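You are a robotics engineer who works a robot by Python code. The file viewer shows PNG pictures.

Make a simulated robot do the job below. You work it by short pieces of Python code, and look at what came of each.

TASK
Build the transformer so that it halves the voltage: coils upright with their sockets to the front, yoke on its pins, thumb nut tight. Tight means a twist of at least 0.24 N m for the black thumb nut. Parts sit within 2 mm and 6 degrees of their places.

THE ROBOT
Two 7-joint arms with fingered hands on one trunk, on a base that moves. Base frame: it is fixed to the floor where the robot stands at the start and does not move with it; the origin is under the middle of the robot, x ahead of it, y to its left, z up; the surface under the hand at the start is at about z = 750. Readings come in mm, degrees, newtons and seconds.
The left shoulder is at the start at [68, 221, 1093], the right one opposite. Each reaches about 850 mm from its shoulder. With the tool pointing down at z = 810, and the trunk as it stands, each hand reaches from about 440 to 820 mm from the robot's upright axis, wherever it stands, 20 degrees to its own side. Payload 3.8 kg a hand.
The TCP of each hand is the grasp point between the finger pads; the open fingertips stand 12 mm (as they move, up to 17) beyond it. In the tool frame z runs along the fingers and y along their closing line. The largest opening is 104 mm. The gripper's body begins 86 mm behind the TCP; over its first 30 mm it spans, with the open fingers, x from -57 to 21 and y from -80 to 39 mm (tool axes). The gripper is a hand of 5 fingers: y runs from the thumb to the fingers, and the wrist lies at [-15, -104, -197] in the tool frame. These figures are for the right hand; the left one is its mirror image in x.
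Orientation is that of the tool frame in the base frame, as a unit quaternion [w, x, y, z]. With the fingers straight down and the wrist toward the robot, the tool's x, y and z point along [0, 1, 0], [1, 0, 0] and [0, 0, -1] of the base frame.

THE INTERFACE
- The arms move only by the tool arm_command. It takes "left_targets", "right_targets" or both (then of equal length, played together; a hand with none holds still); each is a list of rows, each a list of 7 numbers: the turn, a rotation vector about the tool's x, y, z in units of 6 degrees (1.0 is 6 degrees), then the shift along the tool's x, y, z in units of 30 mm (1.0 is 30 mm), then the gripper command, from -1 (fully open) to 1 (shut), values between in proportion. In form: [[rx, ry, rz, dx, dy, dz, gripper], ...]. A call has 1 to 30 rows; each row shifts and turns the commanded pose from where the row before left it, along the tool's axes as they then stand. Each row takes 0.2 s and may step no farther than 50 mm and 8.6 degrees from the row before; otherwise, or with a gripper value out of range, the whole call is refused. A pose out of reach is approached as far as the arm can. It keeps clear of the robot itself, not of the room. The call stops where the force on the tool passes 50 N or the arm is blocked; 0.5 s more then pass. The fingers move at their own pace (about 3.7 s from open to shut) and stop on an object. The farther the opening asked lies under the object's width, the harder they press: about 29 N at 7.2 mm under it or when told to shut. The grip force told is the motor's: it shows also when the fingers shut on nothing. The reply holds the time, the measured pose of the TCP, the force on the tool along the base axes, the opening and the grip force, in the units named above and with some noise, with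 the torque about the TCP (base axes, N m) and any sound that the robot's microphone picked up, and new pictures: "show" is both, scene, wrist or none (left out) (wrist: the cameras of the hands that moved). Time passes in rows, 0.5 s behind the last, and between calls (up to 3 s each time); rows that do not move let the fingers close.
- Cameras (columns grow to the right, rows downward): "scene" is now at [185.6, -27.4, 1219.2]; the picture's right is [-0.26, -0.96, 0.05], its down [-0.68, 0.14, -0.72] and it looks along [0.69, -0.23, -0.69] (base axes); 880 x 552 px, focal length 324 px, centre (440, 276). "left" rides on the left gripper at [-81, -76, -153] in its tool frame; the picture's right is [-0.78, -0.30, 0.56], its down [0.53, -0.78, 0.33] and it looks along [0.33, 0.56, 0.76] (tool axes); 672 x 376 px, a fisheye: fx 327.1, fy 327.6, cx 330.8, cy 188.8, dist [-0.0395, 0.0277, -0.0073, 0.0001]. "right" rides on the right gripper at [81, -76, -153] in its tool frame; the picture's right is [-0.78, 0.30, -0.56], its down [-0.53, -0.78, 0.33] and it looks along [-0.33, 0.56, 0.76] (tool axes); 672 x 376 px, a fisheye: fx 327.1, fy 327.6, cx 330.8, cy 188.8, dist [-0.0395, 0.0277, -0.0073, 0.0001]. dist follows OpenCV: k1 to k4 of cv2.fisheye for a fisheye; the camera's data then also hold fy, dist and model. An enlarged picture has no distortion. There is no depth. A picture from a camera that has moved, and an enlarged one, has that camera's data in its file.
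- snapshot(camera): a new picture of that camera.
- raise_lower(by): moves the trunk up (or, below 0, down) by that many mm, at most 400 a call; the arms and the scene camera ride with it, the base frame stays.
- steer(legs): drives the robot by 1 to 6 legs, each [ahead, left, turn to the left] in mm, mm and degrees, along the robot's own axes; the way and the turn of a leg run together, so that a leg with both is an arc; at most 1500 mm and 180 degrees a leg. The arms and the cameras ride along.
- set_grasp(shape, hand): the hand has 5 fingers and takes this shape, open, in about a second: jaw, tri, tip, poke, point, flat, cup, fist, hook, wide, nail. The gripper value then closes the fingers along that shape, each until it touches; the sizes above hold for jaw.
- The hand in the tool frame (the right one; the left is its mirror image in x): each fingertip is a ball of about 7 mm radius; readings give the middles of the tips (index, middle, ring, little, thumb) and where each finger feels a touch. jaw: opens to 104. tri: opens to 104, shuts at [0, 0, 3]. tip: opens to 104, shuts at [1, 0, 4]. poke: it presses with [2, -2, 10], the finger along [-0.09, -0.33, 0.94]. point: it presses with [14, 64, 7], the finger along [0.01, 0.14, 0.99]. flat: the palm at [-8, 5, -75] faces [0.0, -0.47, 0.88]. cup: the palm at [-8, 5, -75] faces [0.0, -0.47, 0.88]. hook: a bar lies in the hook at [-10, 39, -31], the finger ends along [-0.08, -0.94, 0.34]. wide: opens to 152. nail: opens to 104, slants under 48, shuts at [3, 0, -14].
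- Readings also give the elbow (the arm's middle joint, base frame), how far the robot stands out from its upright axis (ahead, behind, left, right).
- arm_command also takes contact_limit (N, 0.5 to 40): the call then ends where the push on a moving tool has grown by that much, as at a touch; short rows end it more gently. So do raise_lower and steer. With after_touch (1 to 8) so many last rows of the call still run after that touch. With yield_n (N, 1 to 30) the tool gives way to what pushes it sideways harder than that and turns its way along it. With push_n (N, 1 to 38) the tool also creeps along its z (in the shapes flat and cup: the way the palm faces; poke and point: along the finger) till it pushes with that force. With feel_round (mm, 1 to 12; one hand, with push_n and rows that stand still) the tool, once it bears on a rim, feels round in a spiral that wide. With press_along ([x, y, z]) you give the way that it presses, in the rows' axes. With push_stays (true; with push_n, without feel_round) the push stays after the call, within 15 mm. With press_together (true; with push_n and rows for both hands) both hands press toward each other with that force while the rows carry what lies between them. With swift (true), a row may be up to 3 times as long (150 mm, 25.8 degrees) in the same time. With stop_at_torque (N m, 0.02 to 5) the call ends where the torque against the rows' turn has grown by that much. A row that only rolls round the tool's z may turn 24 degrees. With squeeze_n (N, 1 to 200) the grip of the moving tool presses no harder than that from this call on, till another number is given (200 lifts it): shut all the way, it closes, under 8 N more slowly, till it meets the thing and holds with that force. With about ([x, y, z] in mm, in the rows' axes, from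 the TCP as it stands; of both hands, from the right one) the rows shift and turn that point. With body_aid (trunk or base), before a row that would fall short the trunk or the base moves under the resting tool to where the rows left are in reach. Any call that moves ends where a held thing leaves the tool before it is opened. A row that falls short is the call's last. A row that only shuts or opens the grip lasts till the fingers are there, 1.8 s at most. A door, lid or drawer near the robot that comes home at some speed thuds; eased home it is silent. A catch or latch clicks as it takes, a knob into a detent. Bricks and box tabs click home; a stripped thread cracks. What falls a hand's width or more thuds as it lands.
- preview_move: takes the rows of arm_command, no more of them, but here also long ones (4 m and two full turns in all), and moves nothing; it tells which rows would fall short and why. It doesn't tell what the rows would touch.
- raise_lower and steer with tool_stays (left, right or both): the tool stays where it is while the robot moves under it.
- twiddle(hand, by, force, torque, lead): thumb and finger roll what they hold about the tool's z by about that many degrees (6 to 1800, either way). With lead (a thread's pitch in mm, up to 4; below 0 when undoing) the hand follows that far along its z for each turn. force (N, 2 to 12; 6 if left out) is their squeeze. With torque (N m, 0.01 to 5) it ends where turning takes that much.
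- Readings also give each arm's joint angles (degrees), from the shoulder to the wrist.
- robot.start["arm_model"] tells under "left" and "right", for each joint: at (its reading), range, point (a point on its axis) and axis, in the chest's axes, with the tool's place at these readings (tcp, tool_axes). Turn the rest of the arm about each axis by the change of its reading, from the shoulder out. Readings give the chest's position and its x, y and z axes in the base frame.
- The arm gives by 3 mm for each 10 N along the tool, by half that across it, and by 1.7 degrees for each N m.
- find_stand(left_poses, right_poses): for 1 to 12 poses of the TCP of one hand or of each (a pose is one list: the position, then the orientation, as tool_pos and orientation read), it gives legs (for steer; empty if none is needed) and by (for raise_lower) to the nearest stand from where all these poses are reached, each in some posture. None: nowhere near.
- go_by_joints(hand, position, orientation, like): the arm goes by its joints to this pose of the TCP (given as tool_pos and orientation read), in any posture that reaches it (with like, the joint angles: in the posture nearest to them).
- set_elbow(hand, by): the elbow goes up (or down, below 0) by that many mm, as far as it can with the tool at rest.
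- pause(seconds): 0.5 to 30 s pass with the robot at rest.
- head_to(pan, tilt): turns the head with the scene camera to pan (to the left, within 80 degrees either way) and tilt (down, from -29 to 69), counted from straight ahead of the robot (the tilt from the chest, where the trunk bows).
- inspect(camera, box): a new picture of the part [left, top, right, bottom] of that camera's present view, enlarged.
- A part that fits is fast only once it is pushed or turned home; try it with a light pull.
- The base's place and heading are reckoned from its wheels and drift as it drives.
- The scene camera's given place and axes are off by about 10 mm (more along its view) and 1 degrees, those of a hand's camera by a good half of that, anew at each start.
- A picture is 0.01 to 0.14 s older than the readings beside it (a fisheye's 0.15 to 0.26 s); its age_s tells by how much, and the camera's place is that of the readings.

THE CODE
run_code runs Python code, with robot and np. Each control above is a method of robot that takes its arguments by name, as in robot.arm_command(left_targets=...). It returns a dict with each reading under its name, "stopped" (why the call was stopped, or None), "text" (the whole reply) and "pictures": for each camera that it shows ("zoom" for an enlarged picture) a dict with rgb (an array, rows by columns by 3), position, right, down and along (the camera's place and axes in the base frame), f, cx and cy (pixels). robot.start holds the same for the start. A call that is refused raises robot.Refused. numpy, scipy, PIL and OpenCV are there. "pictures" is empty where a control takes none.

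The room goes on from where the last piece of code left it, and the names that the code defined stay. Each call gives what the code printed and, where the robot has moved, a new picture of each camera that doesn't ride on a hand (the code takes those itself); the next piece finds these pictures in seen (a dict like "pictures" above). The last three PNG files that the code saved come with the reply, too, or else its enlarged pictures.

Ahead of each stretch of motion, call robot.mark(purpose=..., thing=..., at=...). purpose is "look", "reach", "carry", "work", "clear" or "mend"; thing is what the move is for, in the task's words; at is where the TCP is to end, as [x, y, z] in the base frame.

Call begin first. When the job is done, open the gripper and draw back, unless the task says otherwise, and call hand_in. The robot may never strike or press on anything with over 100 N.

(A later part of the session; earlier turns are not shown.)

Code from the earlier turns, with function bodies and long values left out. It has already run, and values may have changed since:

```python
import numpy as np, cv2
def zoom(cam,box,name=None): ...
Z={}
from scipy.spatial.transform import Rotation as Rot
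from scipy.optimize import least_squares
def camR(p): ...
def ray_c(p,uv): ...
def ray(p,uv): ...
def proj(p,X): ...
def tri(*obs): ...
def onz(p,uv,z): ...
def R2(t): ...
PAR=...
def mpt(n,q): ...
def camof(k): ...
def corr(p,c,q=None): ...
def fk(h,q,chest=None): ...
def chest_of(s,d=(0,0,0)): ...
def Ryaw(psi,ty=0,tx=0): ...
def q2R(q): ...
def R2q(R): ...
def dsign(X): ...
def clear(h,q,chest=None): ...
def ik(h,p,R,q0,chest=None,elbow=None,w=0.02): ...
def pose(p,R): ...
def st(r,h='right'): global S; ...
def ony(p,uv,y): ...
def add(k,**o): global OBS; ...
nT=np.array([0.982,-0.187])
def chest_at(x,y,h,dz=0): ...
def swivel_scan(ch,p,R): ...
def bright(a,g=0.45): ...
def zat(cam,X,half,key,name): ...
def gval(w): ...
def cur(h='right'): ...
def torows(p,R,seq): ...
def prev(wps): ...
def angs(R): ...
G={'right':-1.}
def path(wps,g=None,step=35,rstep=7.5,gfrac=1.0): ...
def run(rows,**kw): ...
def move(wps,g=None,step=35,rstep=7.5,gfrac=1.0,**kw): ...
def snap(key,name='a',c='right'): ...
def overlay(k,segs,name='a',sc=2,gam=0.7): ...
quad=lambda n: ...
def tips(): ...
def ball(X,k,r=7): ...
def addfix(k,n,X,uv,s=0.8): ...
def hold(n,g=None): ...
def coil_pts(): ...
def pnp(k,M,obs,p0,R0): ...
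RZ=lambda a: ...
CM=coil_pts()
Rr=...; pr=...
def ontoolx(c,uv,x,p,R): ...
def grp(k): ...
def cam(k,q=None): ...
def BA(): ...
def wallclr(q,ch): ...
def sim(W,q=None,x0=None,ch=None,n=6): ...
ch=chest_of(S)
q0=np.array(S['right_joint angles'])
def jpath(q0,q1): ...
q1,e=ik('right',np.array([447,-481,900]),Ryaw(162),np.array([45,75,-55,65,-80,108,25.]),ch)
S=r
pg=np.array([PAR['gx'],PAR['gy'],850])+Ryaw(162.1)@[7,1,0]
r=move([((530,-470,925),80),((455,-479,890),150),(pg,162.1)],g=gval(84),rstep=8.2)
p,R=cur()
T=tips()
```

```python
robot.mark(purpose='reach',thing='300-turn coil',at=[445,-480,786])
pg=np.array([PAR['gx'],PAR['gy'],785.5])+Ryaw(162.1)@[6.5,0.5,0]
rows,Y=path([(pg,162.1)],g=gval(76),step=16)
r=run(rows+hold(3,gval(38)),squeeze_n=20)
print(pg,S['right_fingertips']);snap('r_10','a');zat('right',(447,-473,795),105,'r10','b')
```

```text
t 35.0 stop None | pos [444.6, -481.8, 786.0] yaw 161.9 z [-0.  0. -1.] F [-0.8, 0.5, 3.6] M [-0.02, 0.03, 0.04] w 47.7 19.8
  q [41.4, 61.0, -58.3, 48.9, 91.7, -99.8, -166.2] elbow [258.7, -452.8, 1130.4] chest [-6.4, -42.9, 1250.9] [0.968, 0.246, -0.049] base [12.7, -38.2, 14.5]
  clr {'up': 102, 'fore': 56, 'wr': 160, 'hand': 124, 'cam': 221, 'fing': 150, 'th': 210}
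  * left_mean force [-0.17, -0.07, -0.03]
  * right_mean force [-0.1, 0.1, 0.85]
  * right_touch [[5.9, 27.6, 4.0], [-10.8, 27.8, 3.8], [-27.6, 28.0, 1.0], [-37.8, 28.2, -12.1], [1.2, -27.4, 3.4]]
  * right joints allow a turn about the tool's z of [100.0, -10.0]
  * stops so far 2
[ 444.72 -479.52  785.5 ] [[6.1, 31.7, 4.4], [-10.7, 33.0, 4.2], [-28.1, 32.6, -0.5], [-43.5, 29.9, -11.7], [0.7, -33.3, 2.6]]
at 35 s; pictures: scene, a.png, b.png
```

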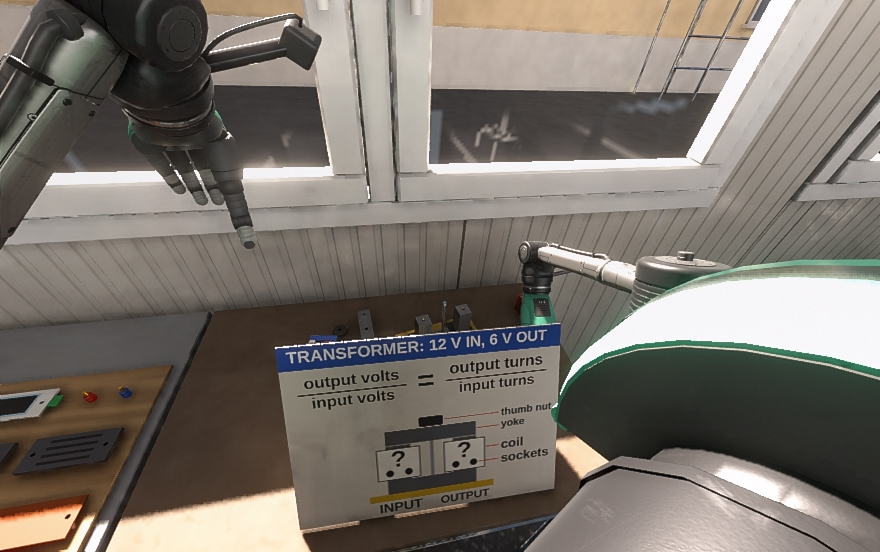

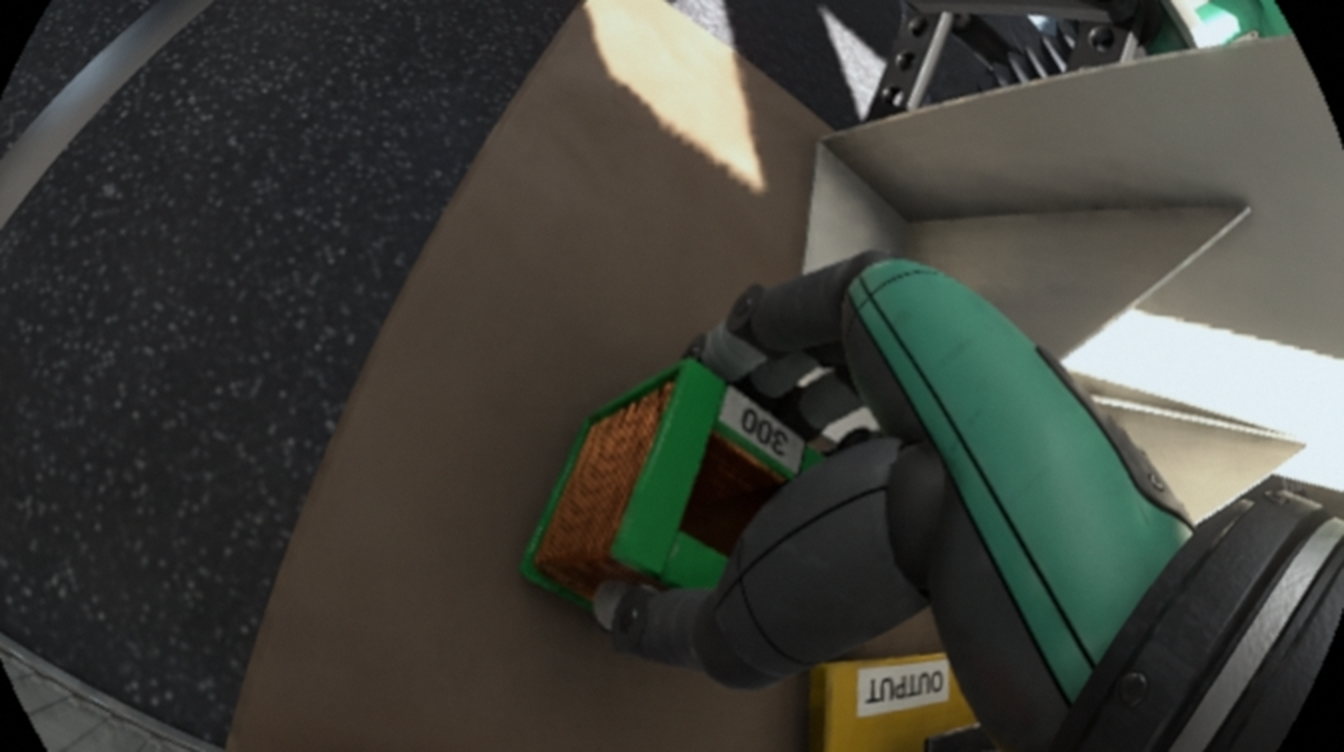

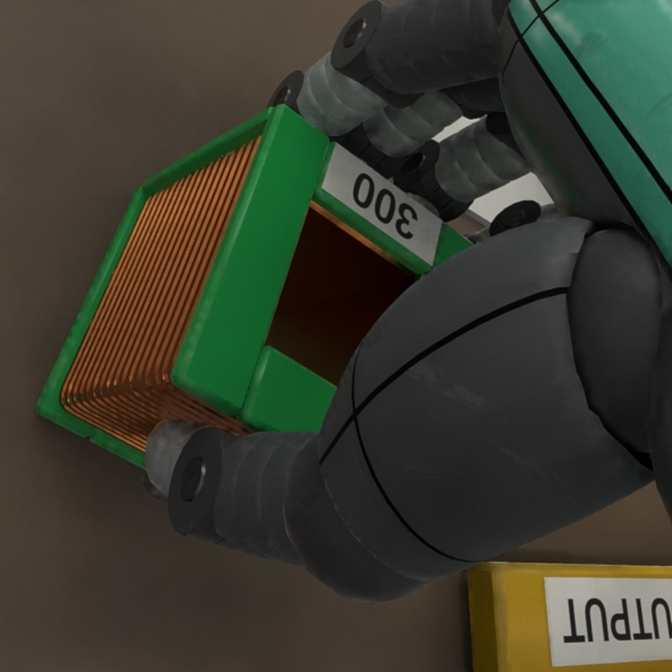

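```python
p,R=cur()
po,Ro=pnp('r10',CM,dict(tBL=(281,102),tFL=(174,378),hFL=(267,344),bFL=(35,411),bBL=(135,189),sFL=(240,417)),[447,-473,808],RZ(162))
print('in tool',R.T@(po-p),np.degrees(Rot.from_matrix(R.T@Ro@Ryaw(0)).as_rotvec()))
robot.mark(purpose='carry',thing='300-turn coil onto the OUTPUT leg',at=[550,-344,830])
rows,Y=path([(p+[0,0,10],162)],step=4)
r=run(rows+hold(3));print(S['right_fingertips'])
zat('right',(447,-473,805),105,'r11','b')
```

```text
pnp [ 450.45 -474.85  807.61] eul zyx [161.27   0.15   0.05] res [-0.8  0.9  1.2  1.1 -1.7 -1.7 -1.9  1.   2.5 -1.2  0.9 -0.2]
in tool [ -8.45  -3.37 -21.6 ] [0.24 0.11 0.66]
t 36.7 stop None | pos [444.7, -479.7, 795.2] yaw 162.2 z [-0.   -0.01 -1.  ] F [0.0, 0.2, -4.7] M [-0.03, 0.05, 0.02] w 47.2 19.9
  q [41.2, 62.5, -57.9, 51.9, 91.9, -100.5, -164.6] elbow [255.6, -462.0, 1137.5] chest [-5.9, -43.5, 1250.9] [0.968, 0.246, -0.0493] base [12.7, -38.2, 14.5]
  clr {'up': 109, 'fore': 61, 'wr': 155, 'hand': 119, 'cam': 217, 'fing': 146, 'th': 205}
  * left_mean force [0.0, 0.38, 0.33]
  * right_mean force [-0.23, 0.08, -4.12]
  * right_touch [[5.7, 27.7, 3.3], [-11.2, 28.3, 3.4], [-28.1, 27.8, -0.7], [-37.9, 27.7, -11.4], [1.3, -28.0, 3.2]]
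  * right joints allow a turn about the tool's z of [100.0, -10.0]
  * stops so far 2
[[6.1, 31.7, 4.4], [-10.7, 33.0, 4.2], [-28.1, 32.6, -0.5], [-43.5, 29.9, -11.7], [0.7, -33.3, 2.6]]
at 37 s; pictures: scene, b.png
```

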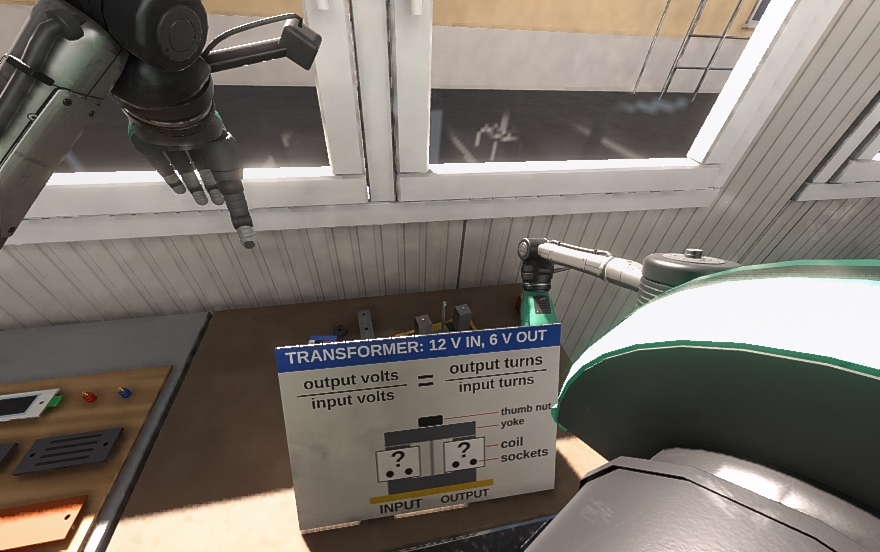

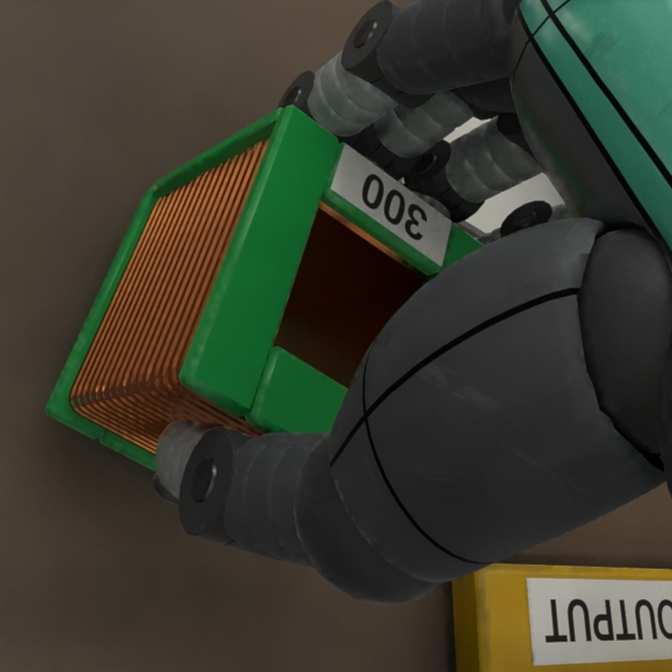

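```python
p,R=cur()
po,Ro=pnp('r11',CM,dict(tBL=(291,104),tFL=(183,378),hFL=(277,345),bFL=(44,412),bBL=(146,190),sFL=(248,417)),[447,-473,818],RZ(162))
print('in tool',R.T@(po-p),np.degrees(Rot.from_matrix(R.T@Ro@Ryaw(0)).as_rotvec()),'cam',R.T@(Z['r11']['position']-p))
off=R.T@(po-p)
legO=mpt('pinO',PAR);tg=legO-Ryaw(181.5)@off;tg[2]=916;print(legO,tg)
W=[((447,-478,850),163),((490,-412,925),172),((tg[0]-6,tg[1]-5,930),180.5),(tg,181.5)]
r=move(W,step=20,rstep=5)
snap('r_12','a');zat('right',(549,-320,850),115,'r12','b');zat('scene',(549,-315,880),45,'s12','c');
```

```text
pnp [ 450.13 -471.99  816.74] eul zyx [161.17   0.23   0.32] res [-0.4  0.5  1.1  1.  -2.6 -1.9 -1.6  0.6  2.1 -0.6  1.5  0.2]
in tool [ -8.87  -2.77 -21.6 ] [ 0.33 -0.02  1.02] cam [  80.72  -77.25 -152.96]
[ 550.09 -335.78  864.9 ] [ 547.55 -344.72  916.  ]
t 40.2 stop None | pos [546.7, -345.3, 916.3] yaw -178.4 z [ 0.  0. -1.] F [-0.5, -0.1, -4.3] M [0.01, 0.03, -0.02] w 47.0 20.3
  q [73.2, 48.8, -79.2, 51.9, 92.4, -114.3, -163.4] elbow [333.3, -391.2, 1183.2] chest [-5.7, -43.5, 1250.4] [0.968, 0.246, -0.0497] base [12.7, -38.2, 14.5]
  clr {'up': 111, 'fore': 114, 'wr': 187, 'hand': 121, 'cam': 255, 'fing': 134, 'th': 215}
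  * right_touch [[6.6, 27.3, 4.1], [-11.2, 27.6, 4.2], [-26.9, 28.8, 1.8], [-37.9, 28.2, -12.1], [0.2, -27.7, 3.5]]
  * right joints allow a turn about the tool's z of [150.0, -10.0]
  * stops so far 2
at 40 s; pictures: scene, a.png, b.png, c.png
```

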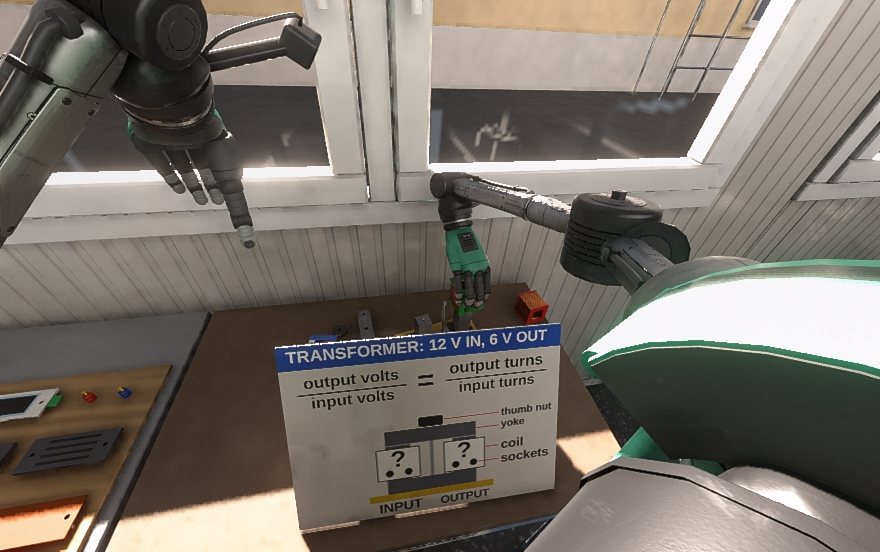

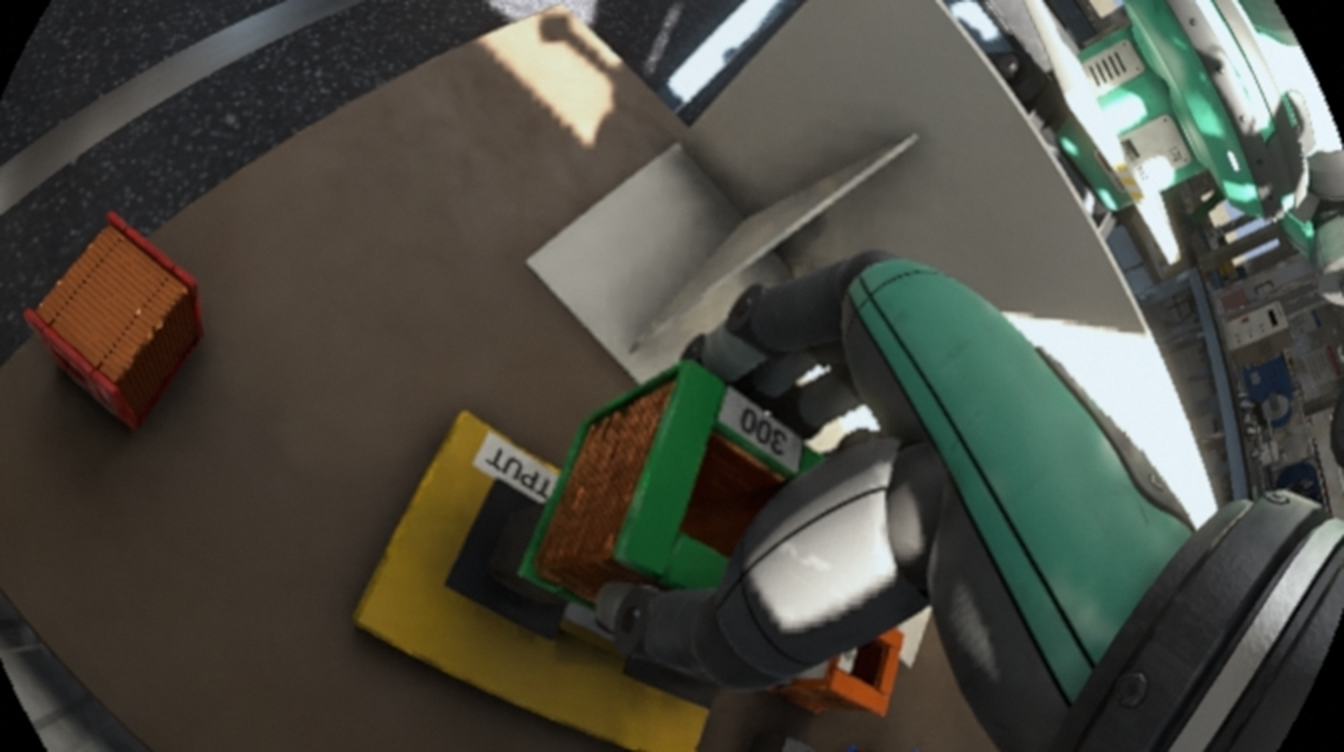

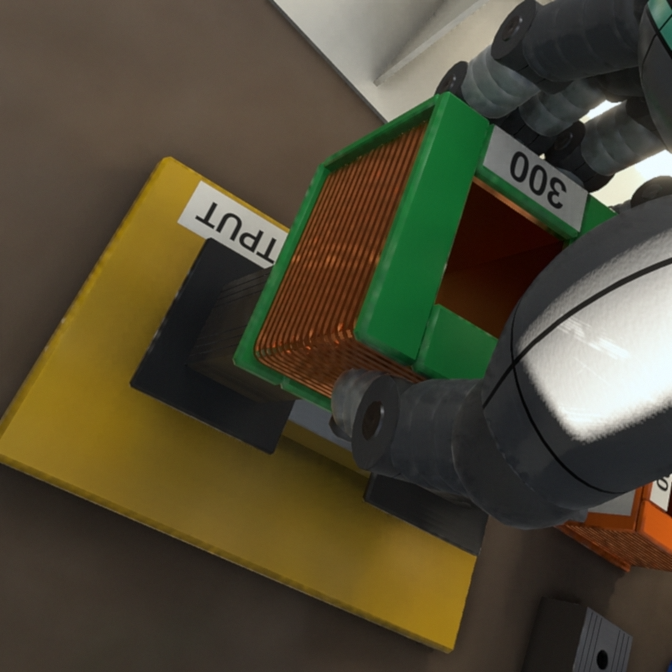

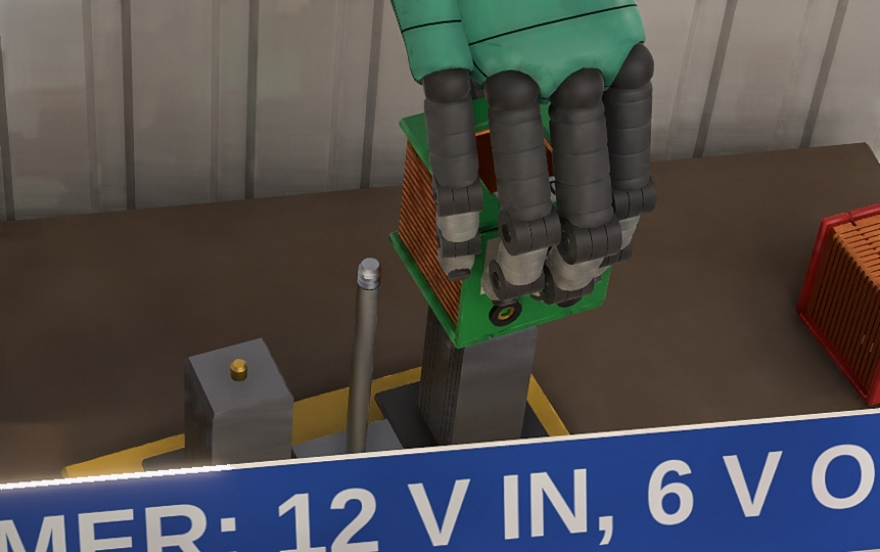

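```python
add('r12',padO_FR=(208,237),padO_BR=(130,383),padO_BL=(272,452),padI_BR=(364,497),padI_BL=(477,553),plateFR=(166,155),plateBL=(452,649))
add('s12',rod=(369,264),pinI=(238,365),I_BL=(187,357),I_BR=(262,338),I_FR=(293,398),I_FL=(214,416),padO_BL=(375,394))
add('s7',rod=(524,264),pinI=(393,365),pinO=(640,297),I_BL=(341,357),I_BR=(416,338),I_FR=(447,397),I_FL=(368,416),O_BL=(586,291),O_BR=(656,273),O_FR=(691,329),O_FL=(619,348),padO_BL=(529,394))
BA()
def pnpm(M,obs,p0,R0):
    C={k:cam(k) for k in obs}
    def f(x):
        R=Rot.from_rotvec(np.radians(x[3:])).as_matrix()@R0
        return np.concatenate([(proj(C[k],x[:3]+R@M[n])-uv)*np.linalg.norm(p0-C[k]['position'])/C[k]['f'] for k in obs for n,uv in obs[k].items()])
    s=least_squares(f,np.r_[p0,0,0,0],loss='soft_l1',f_scale=.4);R=Rot.from_rotvec(np.radians(s.x[3:])).as_matrix()@R0
    print('pnp',s.x[:3],'eul zyx',Rot.from_matrix(R).as_euler('ZYX',degrees=True),'res',s.fun.round(1));return s.x[:3],R
o12=dict(tBL=(446,90),tFL=(356,331),hFL=(437,302),bFL=(232,361),bBL=(318,166),sFL=(412,364))
for ob in [dict(r12=o12),dict(r12=o12,s12=dict(bBR=(459,348),bBL=(607,305),bFR=(388,243),tFR=(399,121)))]:
    po,Ro=pnpm(CM,ob,np.array([550,-336,938.]),RZ(181));print('bottom',po+Ro@[0,0,-58],'leg',mpt('pinO',PAR))
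cq=lambda n:[po+Ro@CM[n+c] for c in ['FL','FR','BR','BL']]
for k,n in [('r12','a'),('s12','b')]: overlay(k,[cq('t'),cq('b'),cq('h'),quad('padO_'),quad('padI_'),quad('Ob_'),quad('I_')],n)
```

```text
rms 1.0549179750745878
cx=549.4(0.9)  cy=-287.6(0.7)  cth=0.9(0.2)  hs=48.0(0.1)  lw=14.4(0.1)  zt=858.9(1.3)  zp=864.9(1.3)  zr=898.4(1.3)  zpad=793.4(1.3)  pw=27.4(0.1)  zpl=762.1(1.5)  pb=99.3(0.3)  pf=59.3(0.3)  pk=58.6(0.4)  rx=602.3(0.6)  ry=-510.1(0.7)  rth=-11.6(0.3)  cw=28.7(0.1)  zc=808.2(1.4)  gx=447.0(0.6)  gy=-473.4(0.8)  gth=-17.9(0.3)  ch=15.3(0.1)  yx=634.8(1.6)  yy=-126.4(1.0)  yth=-4.7(0.3)  yl=62.9(0.4)  yw=14.6(0.2)  zy=779.2(1.6)  nx=665.3(2.7)  ny=-66.2(1.5)  zn=764.8(3.5)  zs=1014.9(1.9)  ztab=750.2(1.6)  right0=-1.4(0.9)  right1=-0.1(0.9)  right2=5.3(1.2)  right3=-0.3(0.2)  right4=-0.2(0.1)  right5=-0.4(0.2)
('r_red', 'red_FL', (380, 163)) 3.8
('r9_grn', 'grn_BR', (163, 381)) 3.6
('right', np.float64(625.6), np.float64(-423.3), np.float64(1070.8)) [ 0.16 -0.31 -0.53  0.02  0.02 -0.12]
('scene', np.float64(120.2), np.float64(-70.4), np.float64(1379.6)) [ 0.1   0.14 -0.02  0.05  0.02  0.  ]
('scene', np.float64(119.8), np.float64(-70.0), np.float64(1379.7)) [ 0.02  0.1   0.45  0.03  0.   -0.04]
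pnp [ 548.56 -335.34  939.78] eul zyx [-178.92    0.82    0.1 ] res [-0.1  0.2  0.1  0.1 -0.6 -0.6 -0.3  0.1  0.5 -0.2  0.3  0. ]
bottom [ 549.39 -335.42  881.79] leg [ 550.12 -335.53  864.9 ]
pnp [ 547.81 -335.42  939.01] eul zyx [-177.44   -0.38    0.62] res [-0.6 -0.3  0.1  0.7 -0.8 -0.6 -0.1 -0.8  0.  -1.5  0.3  0.1 -0.2  0.6 -1.5 -0.2  0.1 -0.6 -0.6 -0. ]
bottom [ 547.45 -336.06  881.02] leg [ 550.12 -335.53  864.9 ]
at 40 s; pictures: a.png, b.png
```

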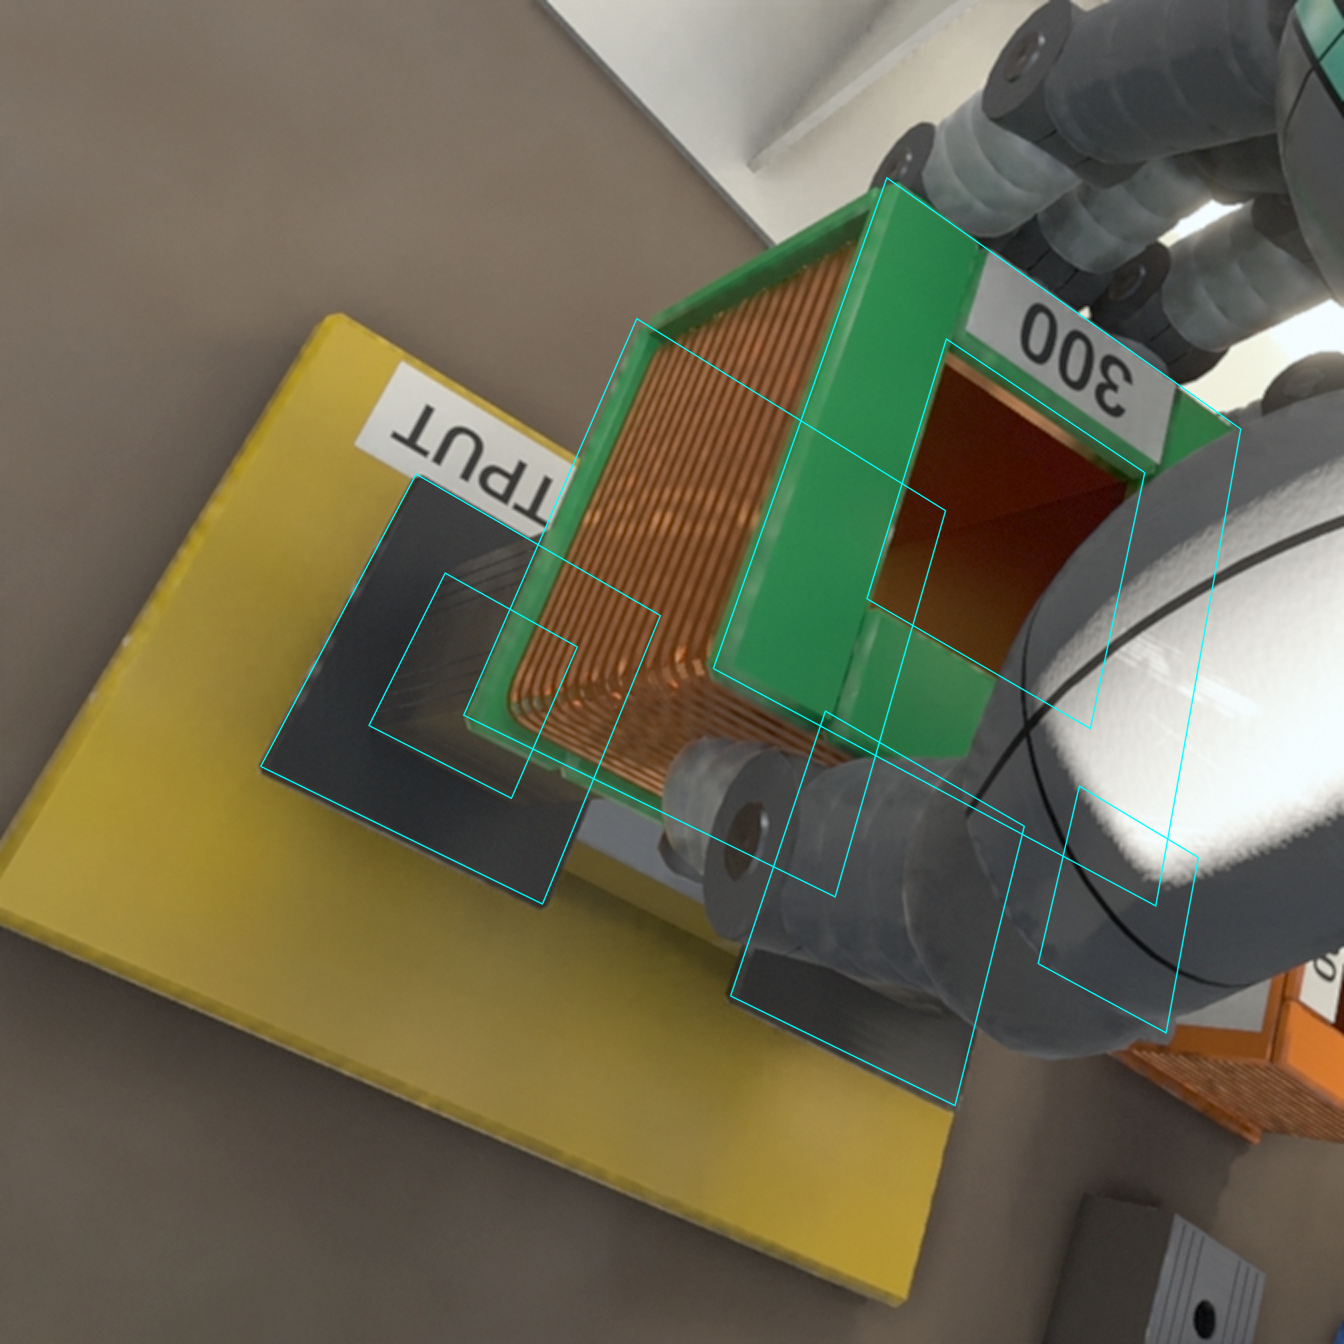

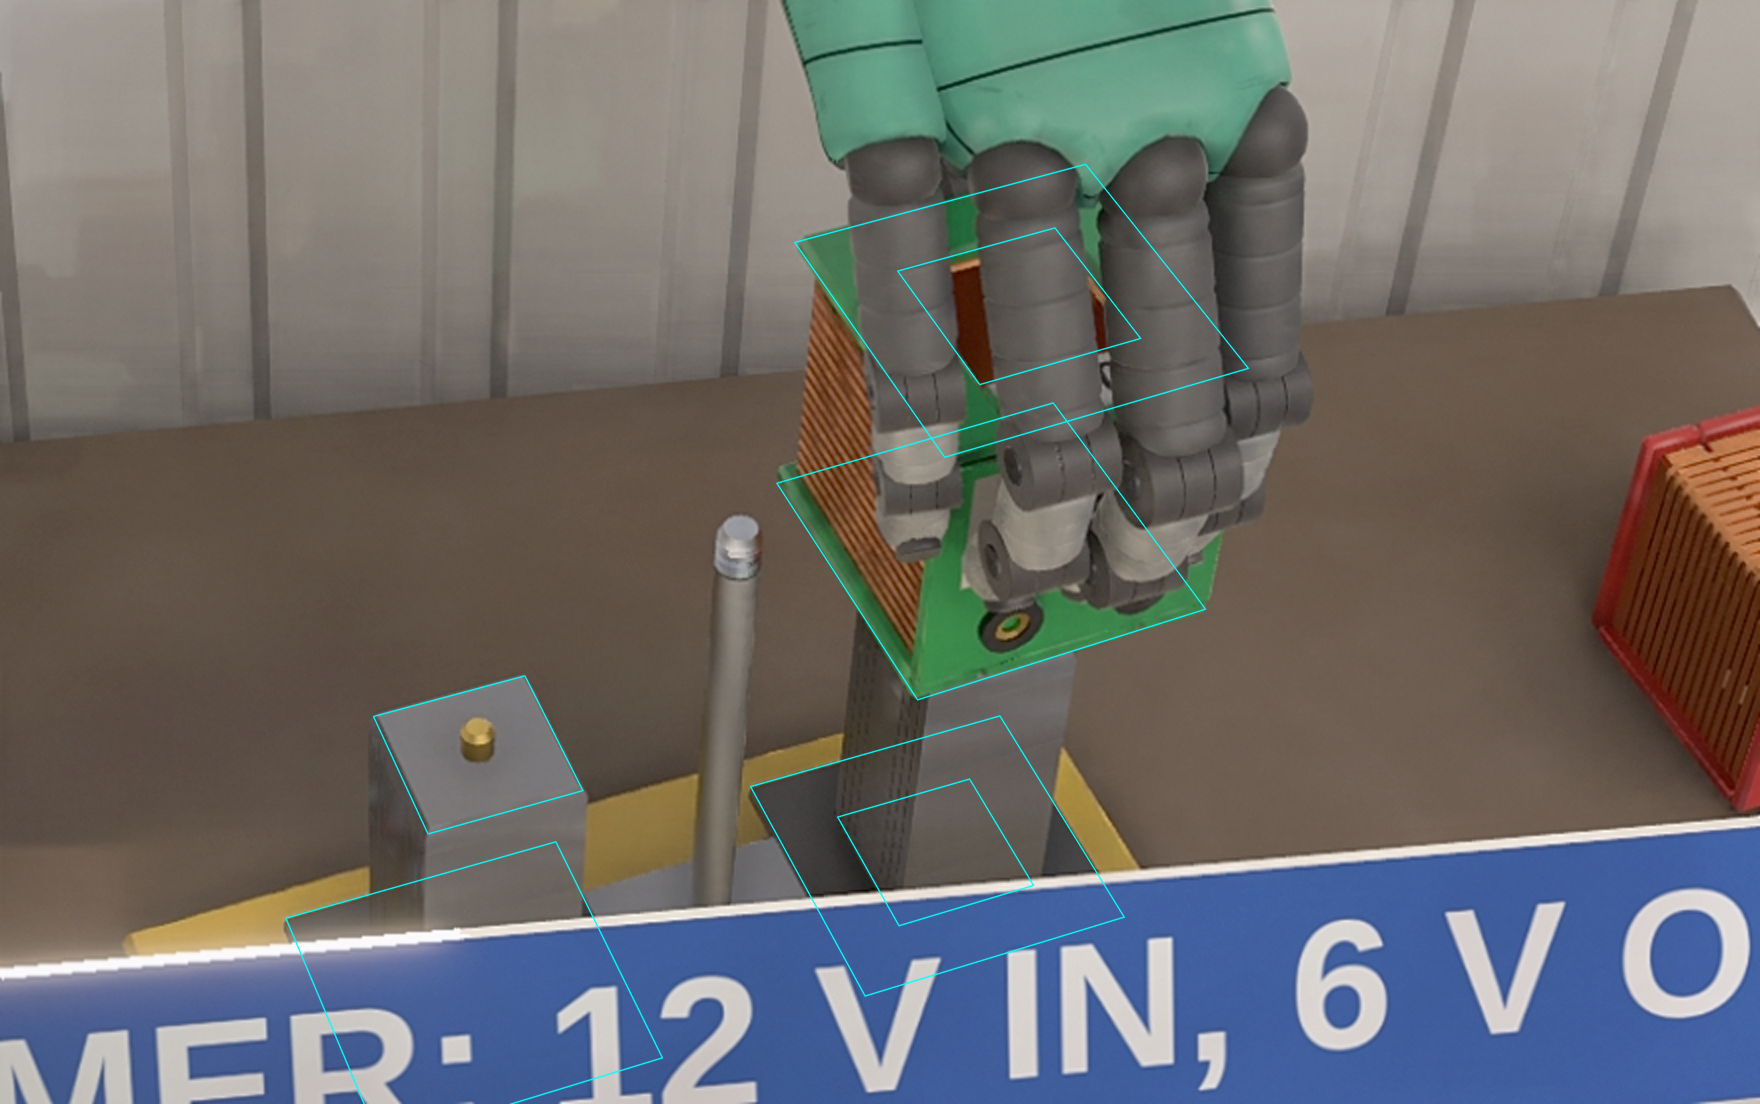

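```python
def wrows(steps,g=None):
    # steps: world shifts (dx,dy,dz[,dyaw])
    p,R=cur();p0,R0=p.copy(),R.copy();seq=[]
    for s in steps:
        p=p+np.array(s[:3],float)
        if len(s)>3:R=RZ(s[3])@R
        seq.append((p,R,G['right'] if g is None else g))
    return torows(p0,R0,seq)
steps=[(0.45,0.05,-6)]*3+[(0,0,-1.5)]*6+[(0,0,-5.4)]*10+[(0,0,-1.3)]*8
r=run(wrows(steps),contact_limit=3.5)
zat('right',(549,-320,820),115,'r13','b');zat('scene',(549,-315,880),45,'s13','c');
```

```text
t 45.8 stop stopped in row 24 (right hand): the force on the tool changed by as much as was asked; the commanded pose now lies on the row's line, as far along as the tool got | pos [548.4, -344.6, 831.6] yaw -178.5 z [ 0. -0. -1.] F [-0.1, 0.0, -4.9] M [-0.02, 0.02, -0.03] w 46.9 19.9
  q [66.9, 38.4, -79.8, 34.0, 88.5, -106.4, -172.5] elbow [343.7, -345.6, 1146.7] chest [-6.4, -43.3, 1250.8] [0.968, 0.2459, -0.0499] base [12.7, -38.2, 14.5]
  clr {'up': 75, 'fore': 71, 'wr': 193, 'hand': 151, 'cam': 252, 'fing': 176, 'th': 237}
  * right_touch [[5.4, 27.9, 4.7], [-11.4, 28.4, 4.1], [-27.6, 27.3, 0.1], [-37.9, 27.9, -12.5], [-0.5, -28.2, 3.1]]
  * right joints allow a turn about the tool's z of [140.0, 0.0]
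  * stops so far 2
  * stopped in row 24 (right hand) the force on the tool changed by as much as was asked; the commanded pose now lies on the row's line, as far along as the tool got
at 46 s; pictures: scene, b.png, c.png
```

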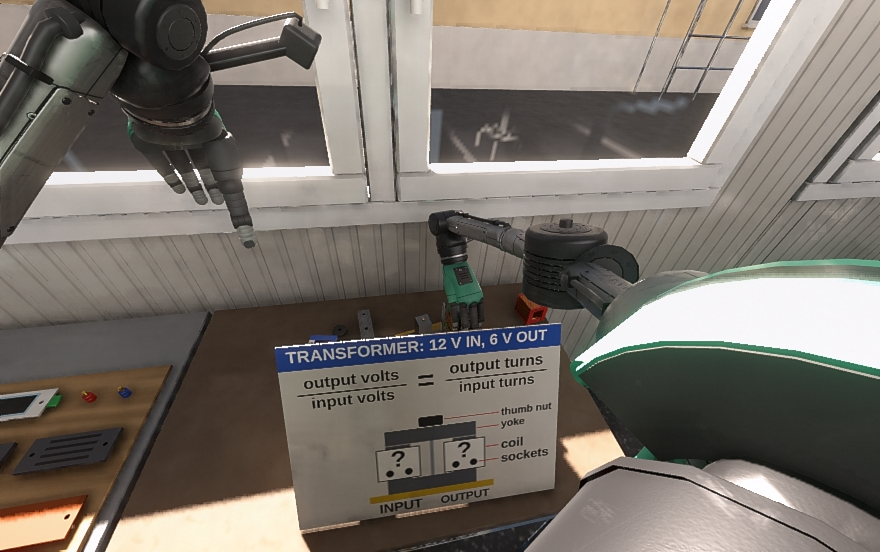

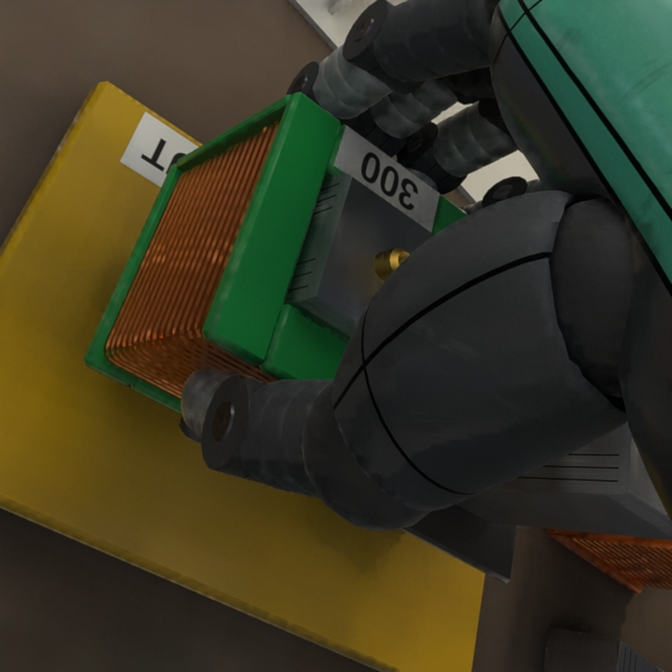

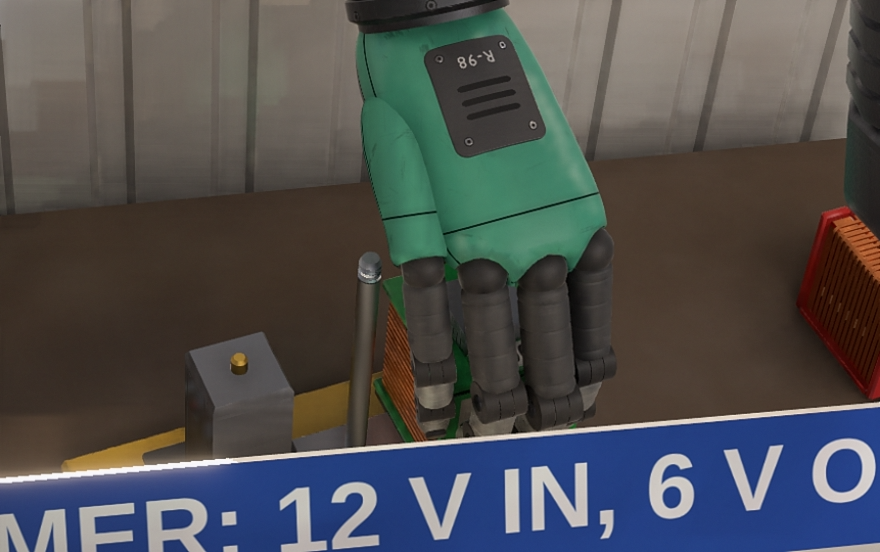

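```python
robot.mark(purpose='clear',thing='300-turn coil',at=[545,-385,935])
p,R=cur()
rows0=wrows([(0,0,-1.5)])+hold(1,gval(78));G['right']=gval(78)
rows,Y=path([((p[0],p[1]-1,905),181),((545,-358,935),168),((540,-390,945),125)],g=gval(84),step=22,rstep=8.2)
r=run(rows0+rows)
zat('right',(549,-310,840),95,'r14','c')
robot.mark(purpose='mend',thing='600-turn coil lying on its face',at=[575,-549,782])
W=[((540,-440,945),60),((550,-495,920),-10),((572,-549,850),-88.6,-4)]
r=move(W,rstep=8.2)
snap('r_15','a');zat('right',(563,-549,790),85,'r15','b')
```

```text
t 50.1 stop None | pos [540.2, -391.0, 944.2] yaw 125.0 z [-0.  0. -1.] F [-0.3, -0.2, 0.2] M [-0.01, 0.01, 0.01] w 84.9 0.0
  q [66.8, 64.1, -68.2, 54.3, 113.7, -101.8, -121.1] elbow [285.7, -458.4, 1190.3] chest [-5.3, -44.1, 1251.0] [0.968, 0.246, -0.0499] base [12.7, -38.2, 14.5]
  clr {'up': 141, 'fore': 133, 'wr': 199, 'hand': 145, 'cam': 190, 'fing': 148, 'th': 209}
  * right joints allow a turn about the tool's z of [100.0, -60.0]
  * stops so far 2
t 56.2 stop None | pos [571.1, -547.9, 851.2] yaw -88.7 z [-0.07 -0.   -1.  ] F [0.7, 0.2, 0.2] M [0.03, 0.01, 0.01] w 84.9 0.1
  q [46.9, 66.1, -59.7, 64.9, 43.2, -83.2, 105.7] elbow [256.1, -471.7, 1157.8] chest [-5.1, -42.0, 1251.2] [0.968, 0.246, -0.049] base [12.7, -38.2, 14.5]
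  clr {'up': 128, 'fore': 78, 'wr': 185, 'hand': 205, 'cam': 296, 'fing': 307, 'th': 255}
  * right joints allow a turn about the tool's z of [30.0, -70.0]
  * stops so far 2
at 56 s; pictures: scene, c.png, a.png, b.png
```

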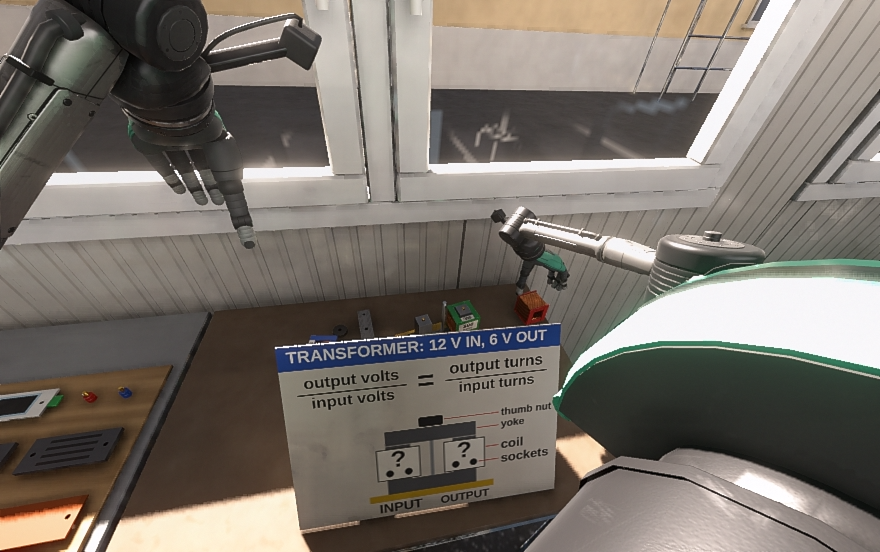

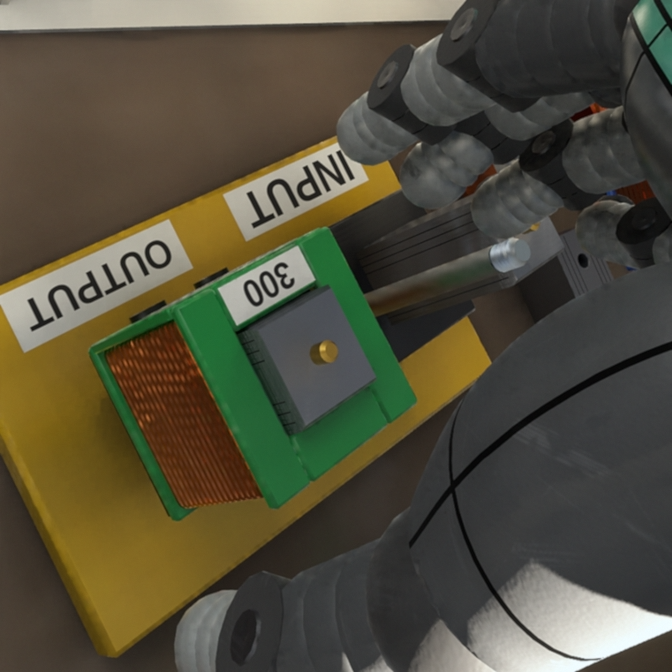

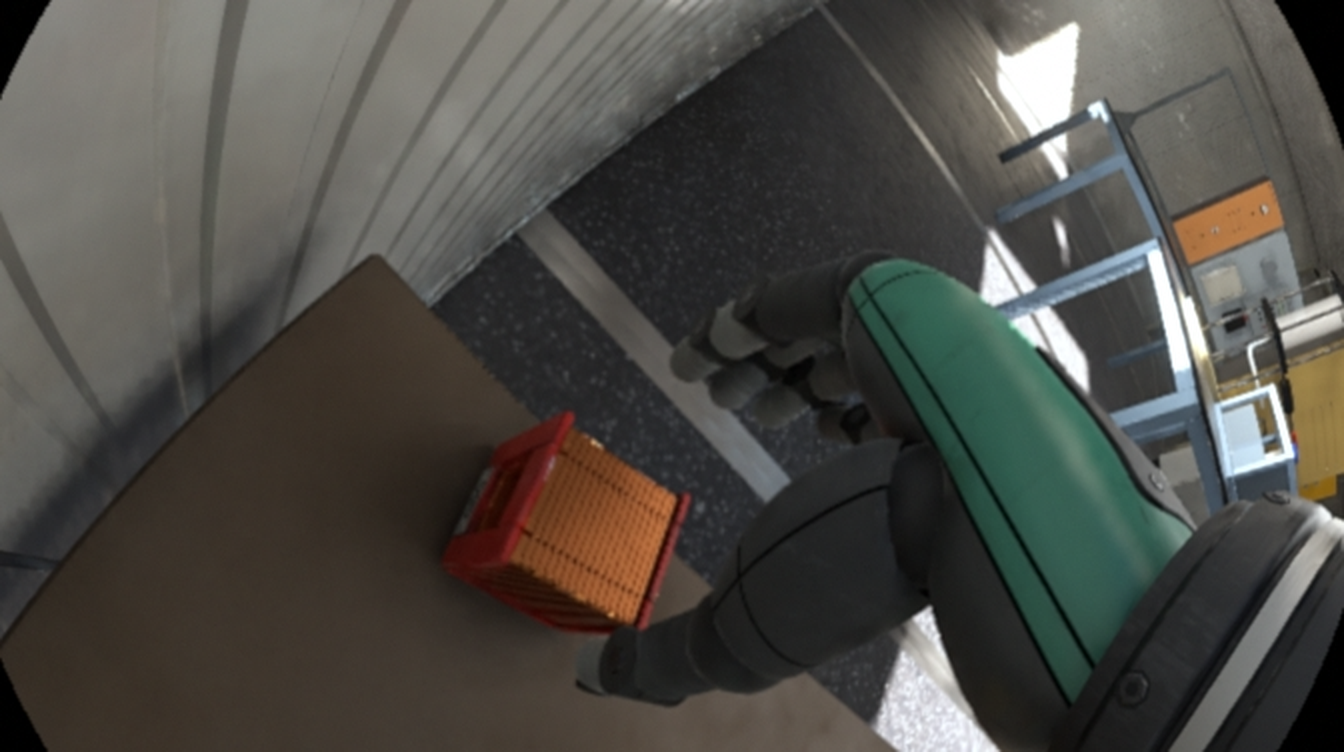

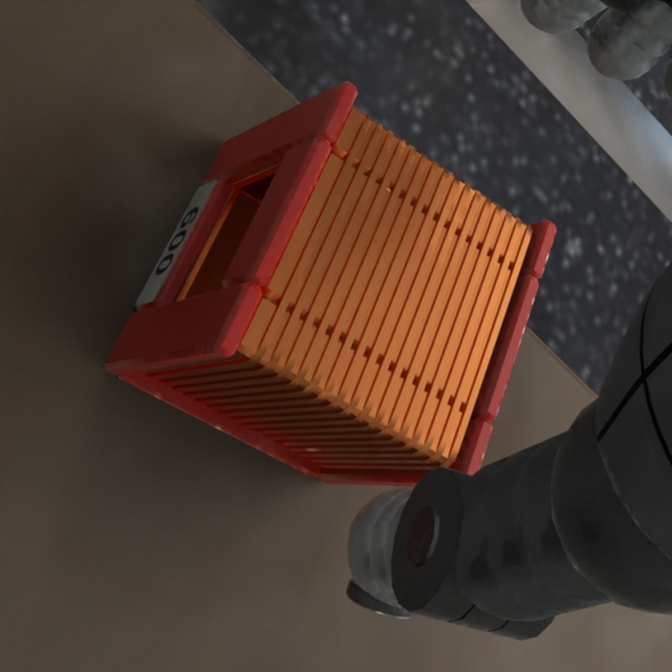

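```python
CM=coil_pts()
pr,Rr=pnpm(CM,dict(r15=dict(tFR=(345,79),tFL=(219,353),tBL=(104,368),bFR=(559,224),bBL=(318,480),tBR=(222,146))),pr,Rr)
cr=pr+Rr@[0,0,-29];hd=np.degrees(np.arctan2(Rr[1,2],Rr[0,2]));print('centre',cr,hd)
pr2,Rr2=pnpm(CM,dict(r8=dict(tFL=(324,187),tFR=(518,324),bFR=(403,622),bFL=(172,482),tBL=(209,202),bBL=(71,454))),pr,Rr);print(pr2+Rr2@[0,0,-29],np.degrees(np.arctan2(Rr2[1,2],Rr2[0,2])))
# wall seam: vertical line seen from r_15 and r_8, r_5
def az(k,uv): o,d=ray(cam(k),uv);return o[:2],d[:2]/np.linalg.norm(d[:2])
L=[az('r_15',(12,281)),az('r_8',(300,112)),az('r_5',(235,62)),az('r_6',(245,45))]
A=sum(np.eye(2)-np.outer(d,d) for o,d in L);X=np.linalg.solve(A,sum((np.eye(2)-np.outer(d,d))@o for o,d in L));print('seam',X,X@nT)
for uv in [(216,153),(280,98),(400,5)]: print('baseboard',onz(cam('r_15'),uv,0)[:2]@nT)
pk=np.array([cr[0]+12,cr[1]+0.3,782.]);yk=hd-90
W=[(pk,yk,-13),(pk+[-6,6,22],yk+2,-11),((548,-505,818),-62,18),((530,-472,812),-32,56),((530,-472,798),-30,59)]
sim(W);prev(W)
```

```text
pnp [ 593.97 -548.68  781.08] eul zyx [ 7.25 89.2   5.88] res [ 0.4  0.4 -0.1 -0.2 -0.6  0.3 -1.2 -0.1  0.8  0.1  0.2 -1.3]
centre [ 564.98 -549.38  780.68] 1.3713364905113754
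pnp [ 593.35 -547.72  781.83] eul zyx [-129.49   89.64 -130.75] res [-1.1  0.3  0.5  0.8  1.3 -0.2 -0.  -0.2 -0.1  0.1 -0.2 -0.4]
[ 564.36 -548.35  781.95] 1.2570518401763424
seam [ 747.88 -421.35] 813.211894210875
baseboard 802.190517794147
baseboard 799.4630160615153
baseboard 829.5500502057383
(array([ 576.98, -549.08,  782.  ]), np.float64(-88.62866350948862), -13) [ 54.  45. -63.  28.  40. -76.  91.] err 0.0 elb [ 313. -381. 1118.] sign 33 fore wall 8
(array([ 570.98, -543.08,  804.  ]), np.float64(-86.62866350948862), -11) [ 50.  55. -62.  48.  41. -81.  97.] err 0.0 elb [ 285. -428. 1131.] sign 34 fore wall 11
((548, -505, 818), -62, 18) [ 29.  86. -67.  93.  27. -45. 130.] err 0.0 elb [ 190. -519. 1212.] sign 39 fore wall 49
((530, -472, 812), -32, 56) [ 108.  102. -147.   93.  -26.   -1.  172.] err 59.3 elb [ 121. -536. 1213.] sign 40 fore wall 200
((530, -472, 798), -30, 59) [  59.   75. -131.   65.   83.   50.   90.] err 66.8 elb [ 223. -498. 1180.] sign 90 fore wall 253
every row is in reach
right fingertips at the last pose, as now bent (base frame): [[576.0, -492.0, 800.0], [571.0, -499.0, 786.0], [567.0, -510.0, 774.0], [555.0, -527.0, 768.0], [488.0, -446.0, 796.0]]
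at 56 s; pictures: scene
```

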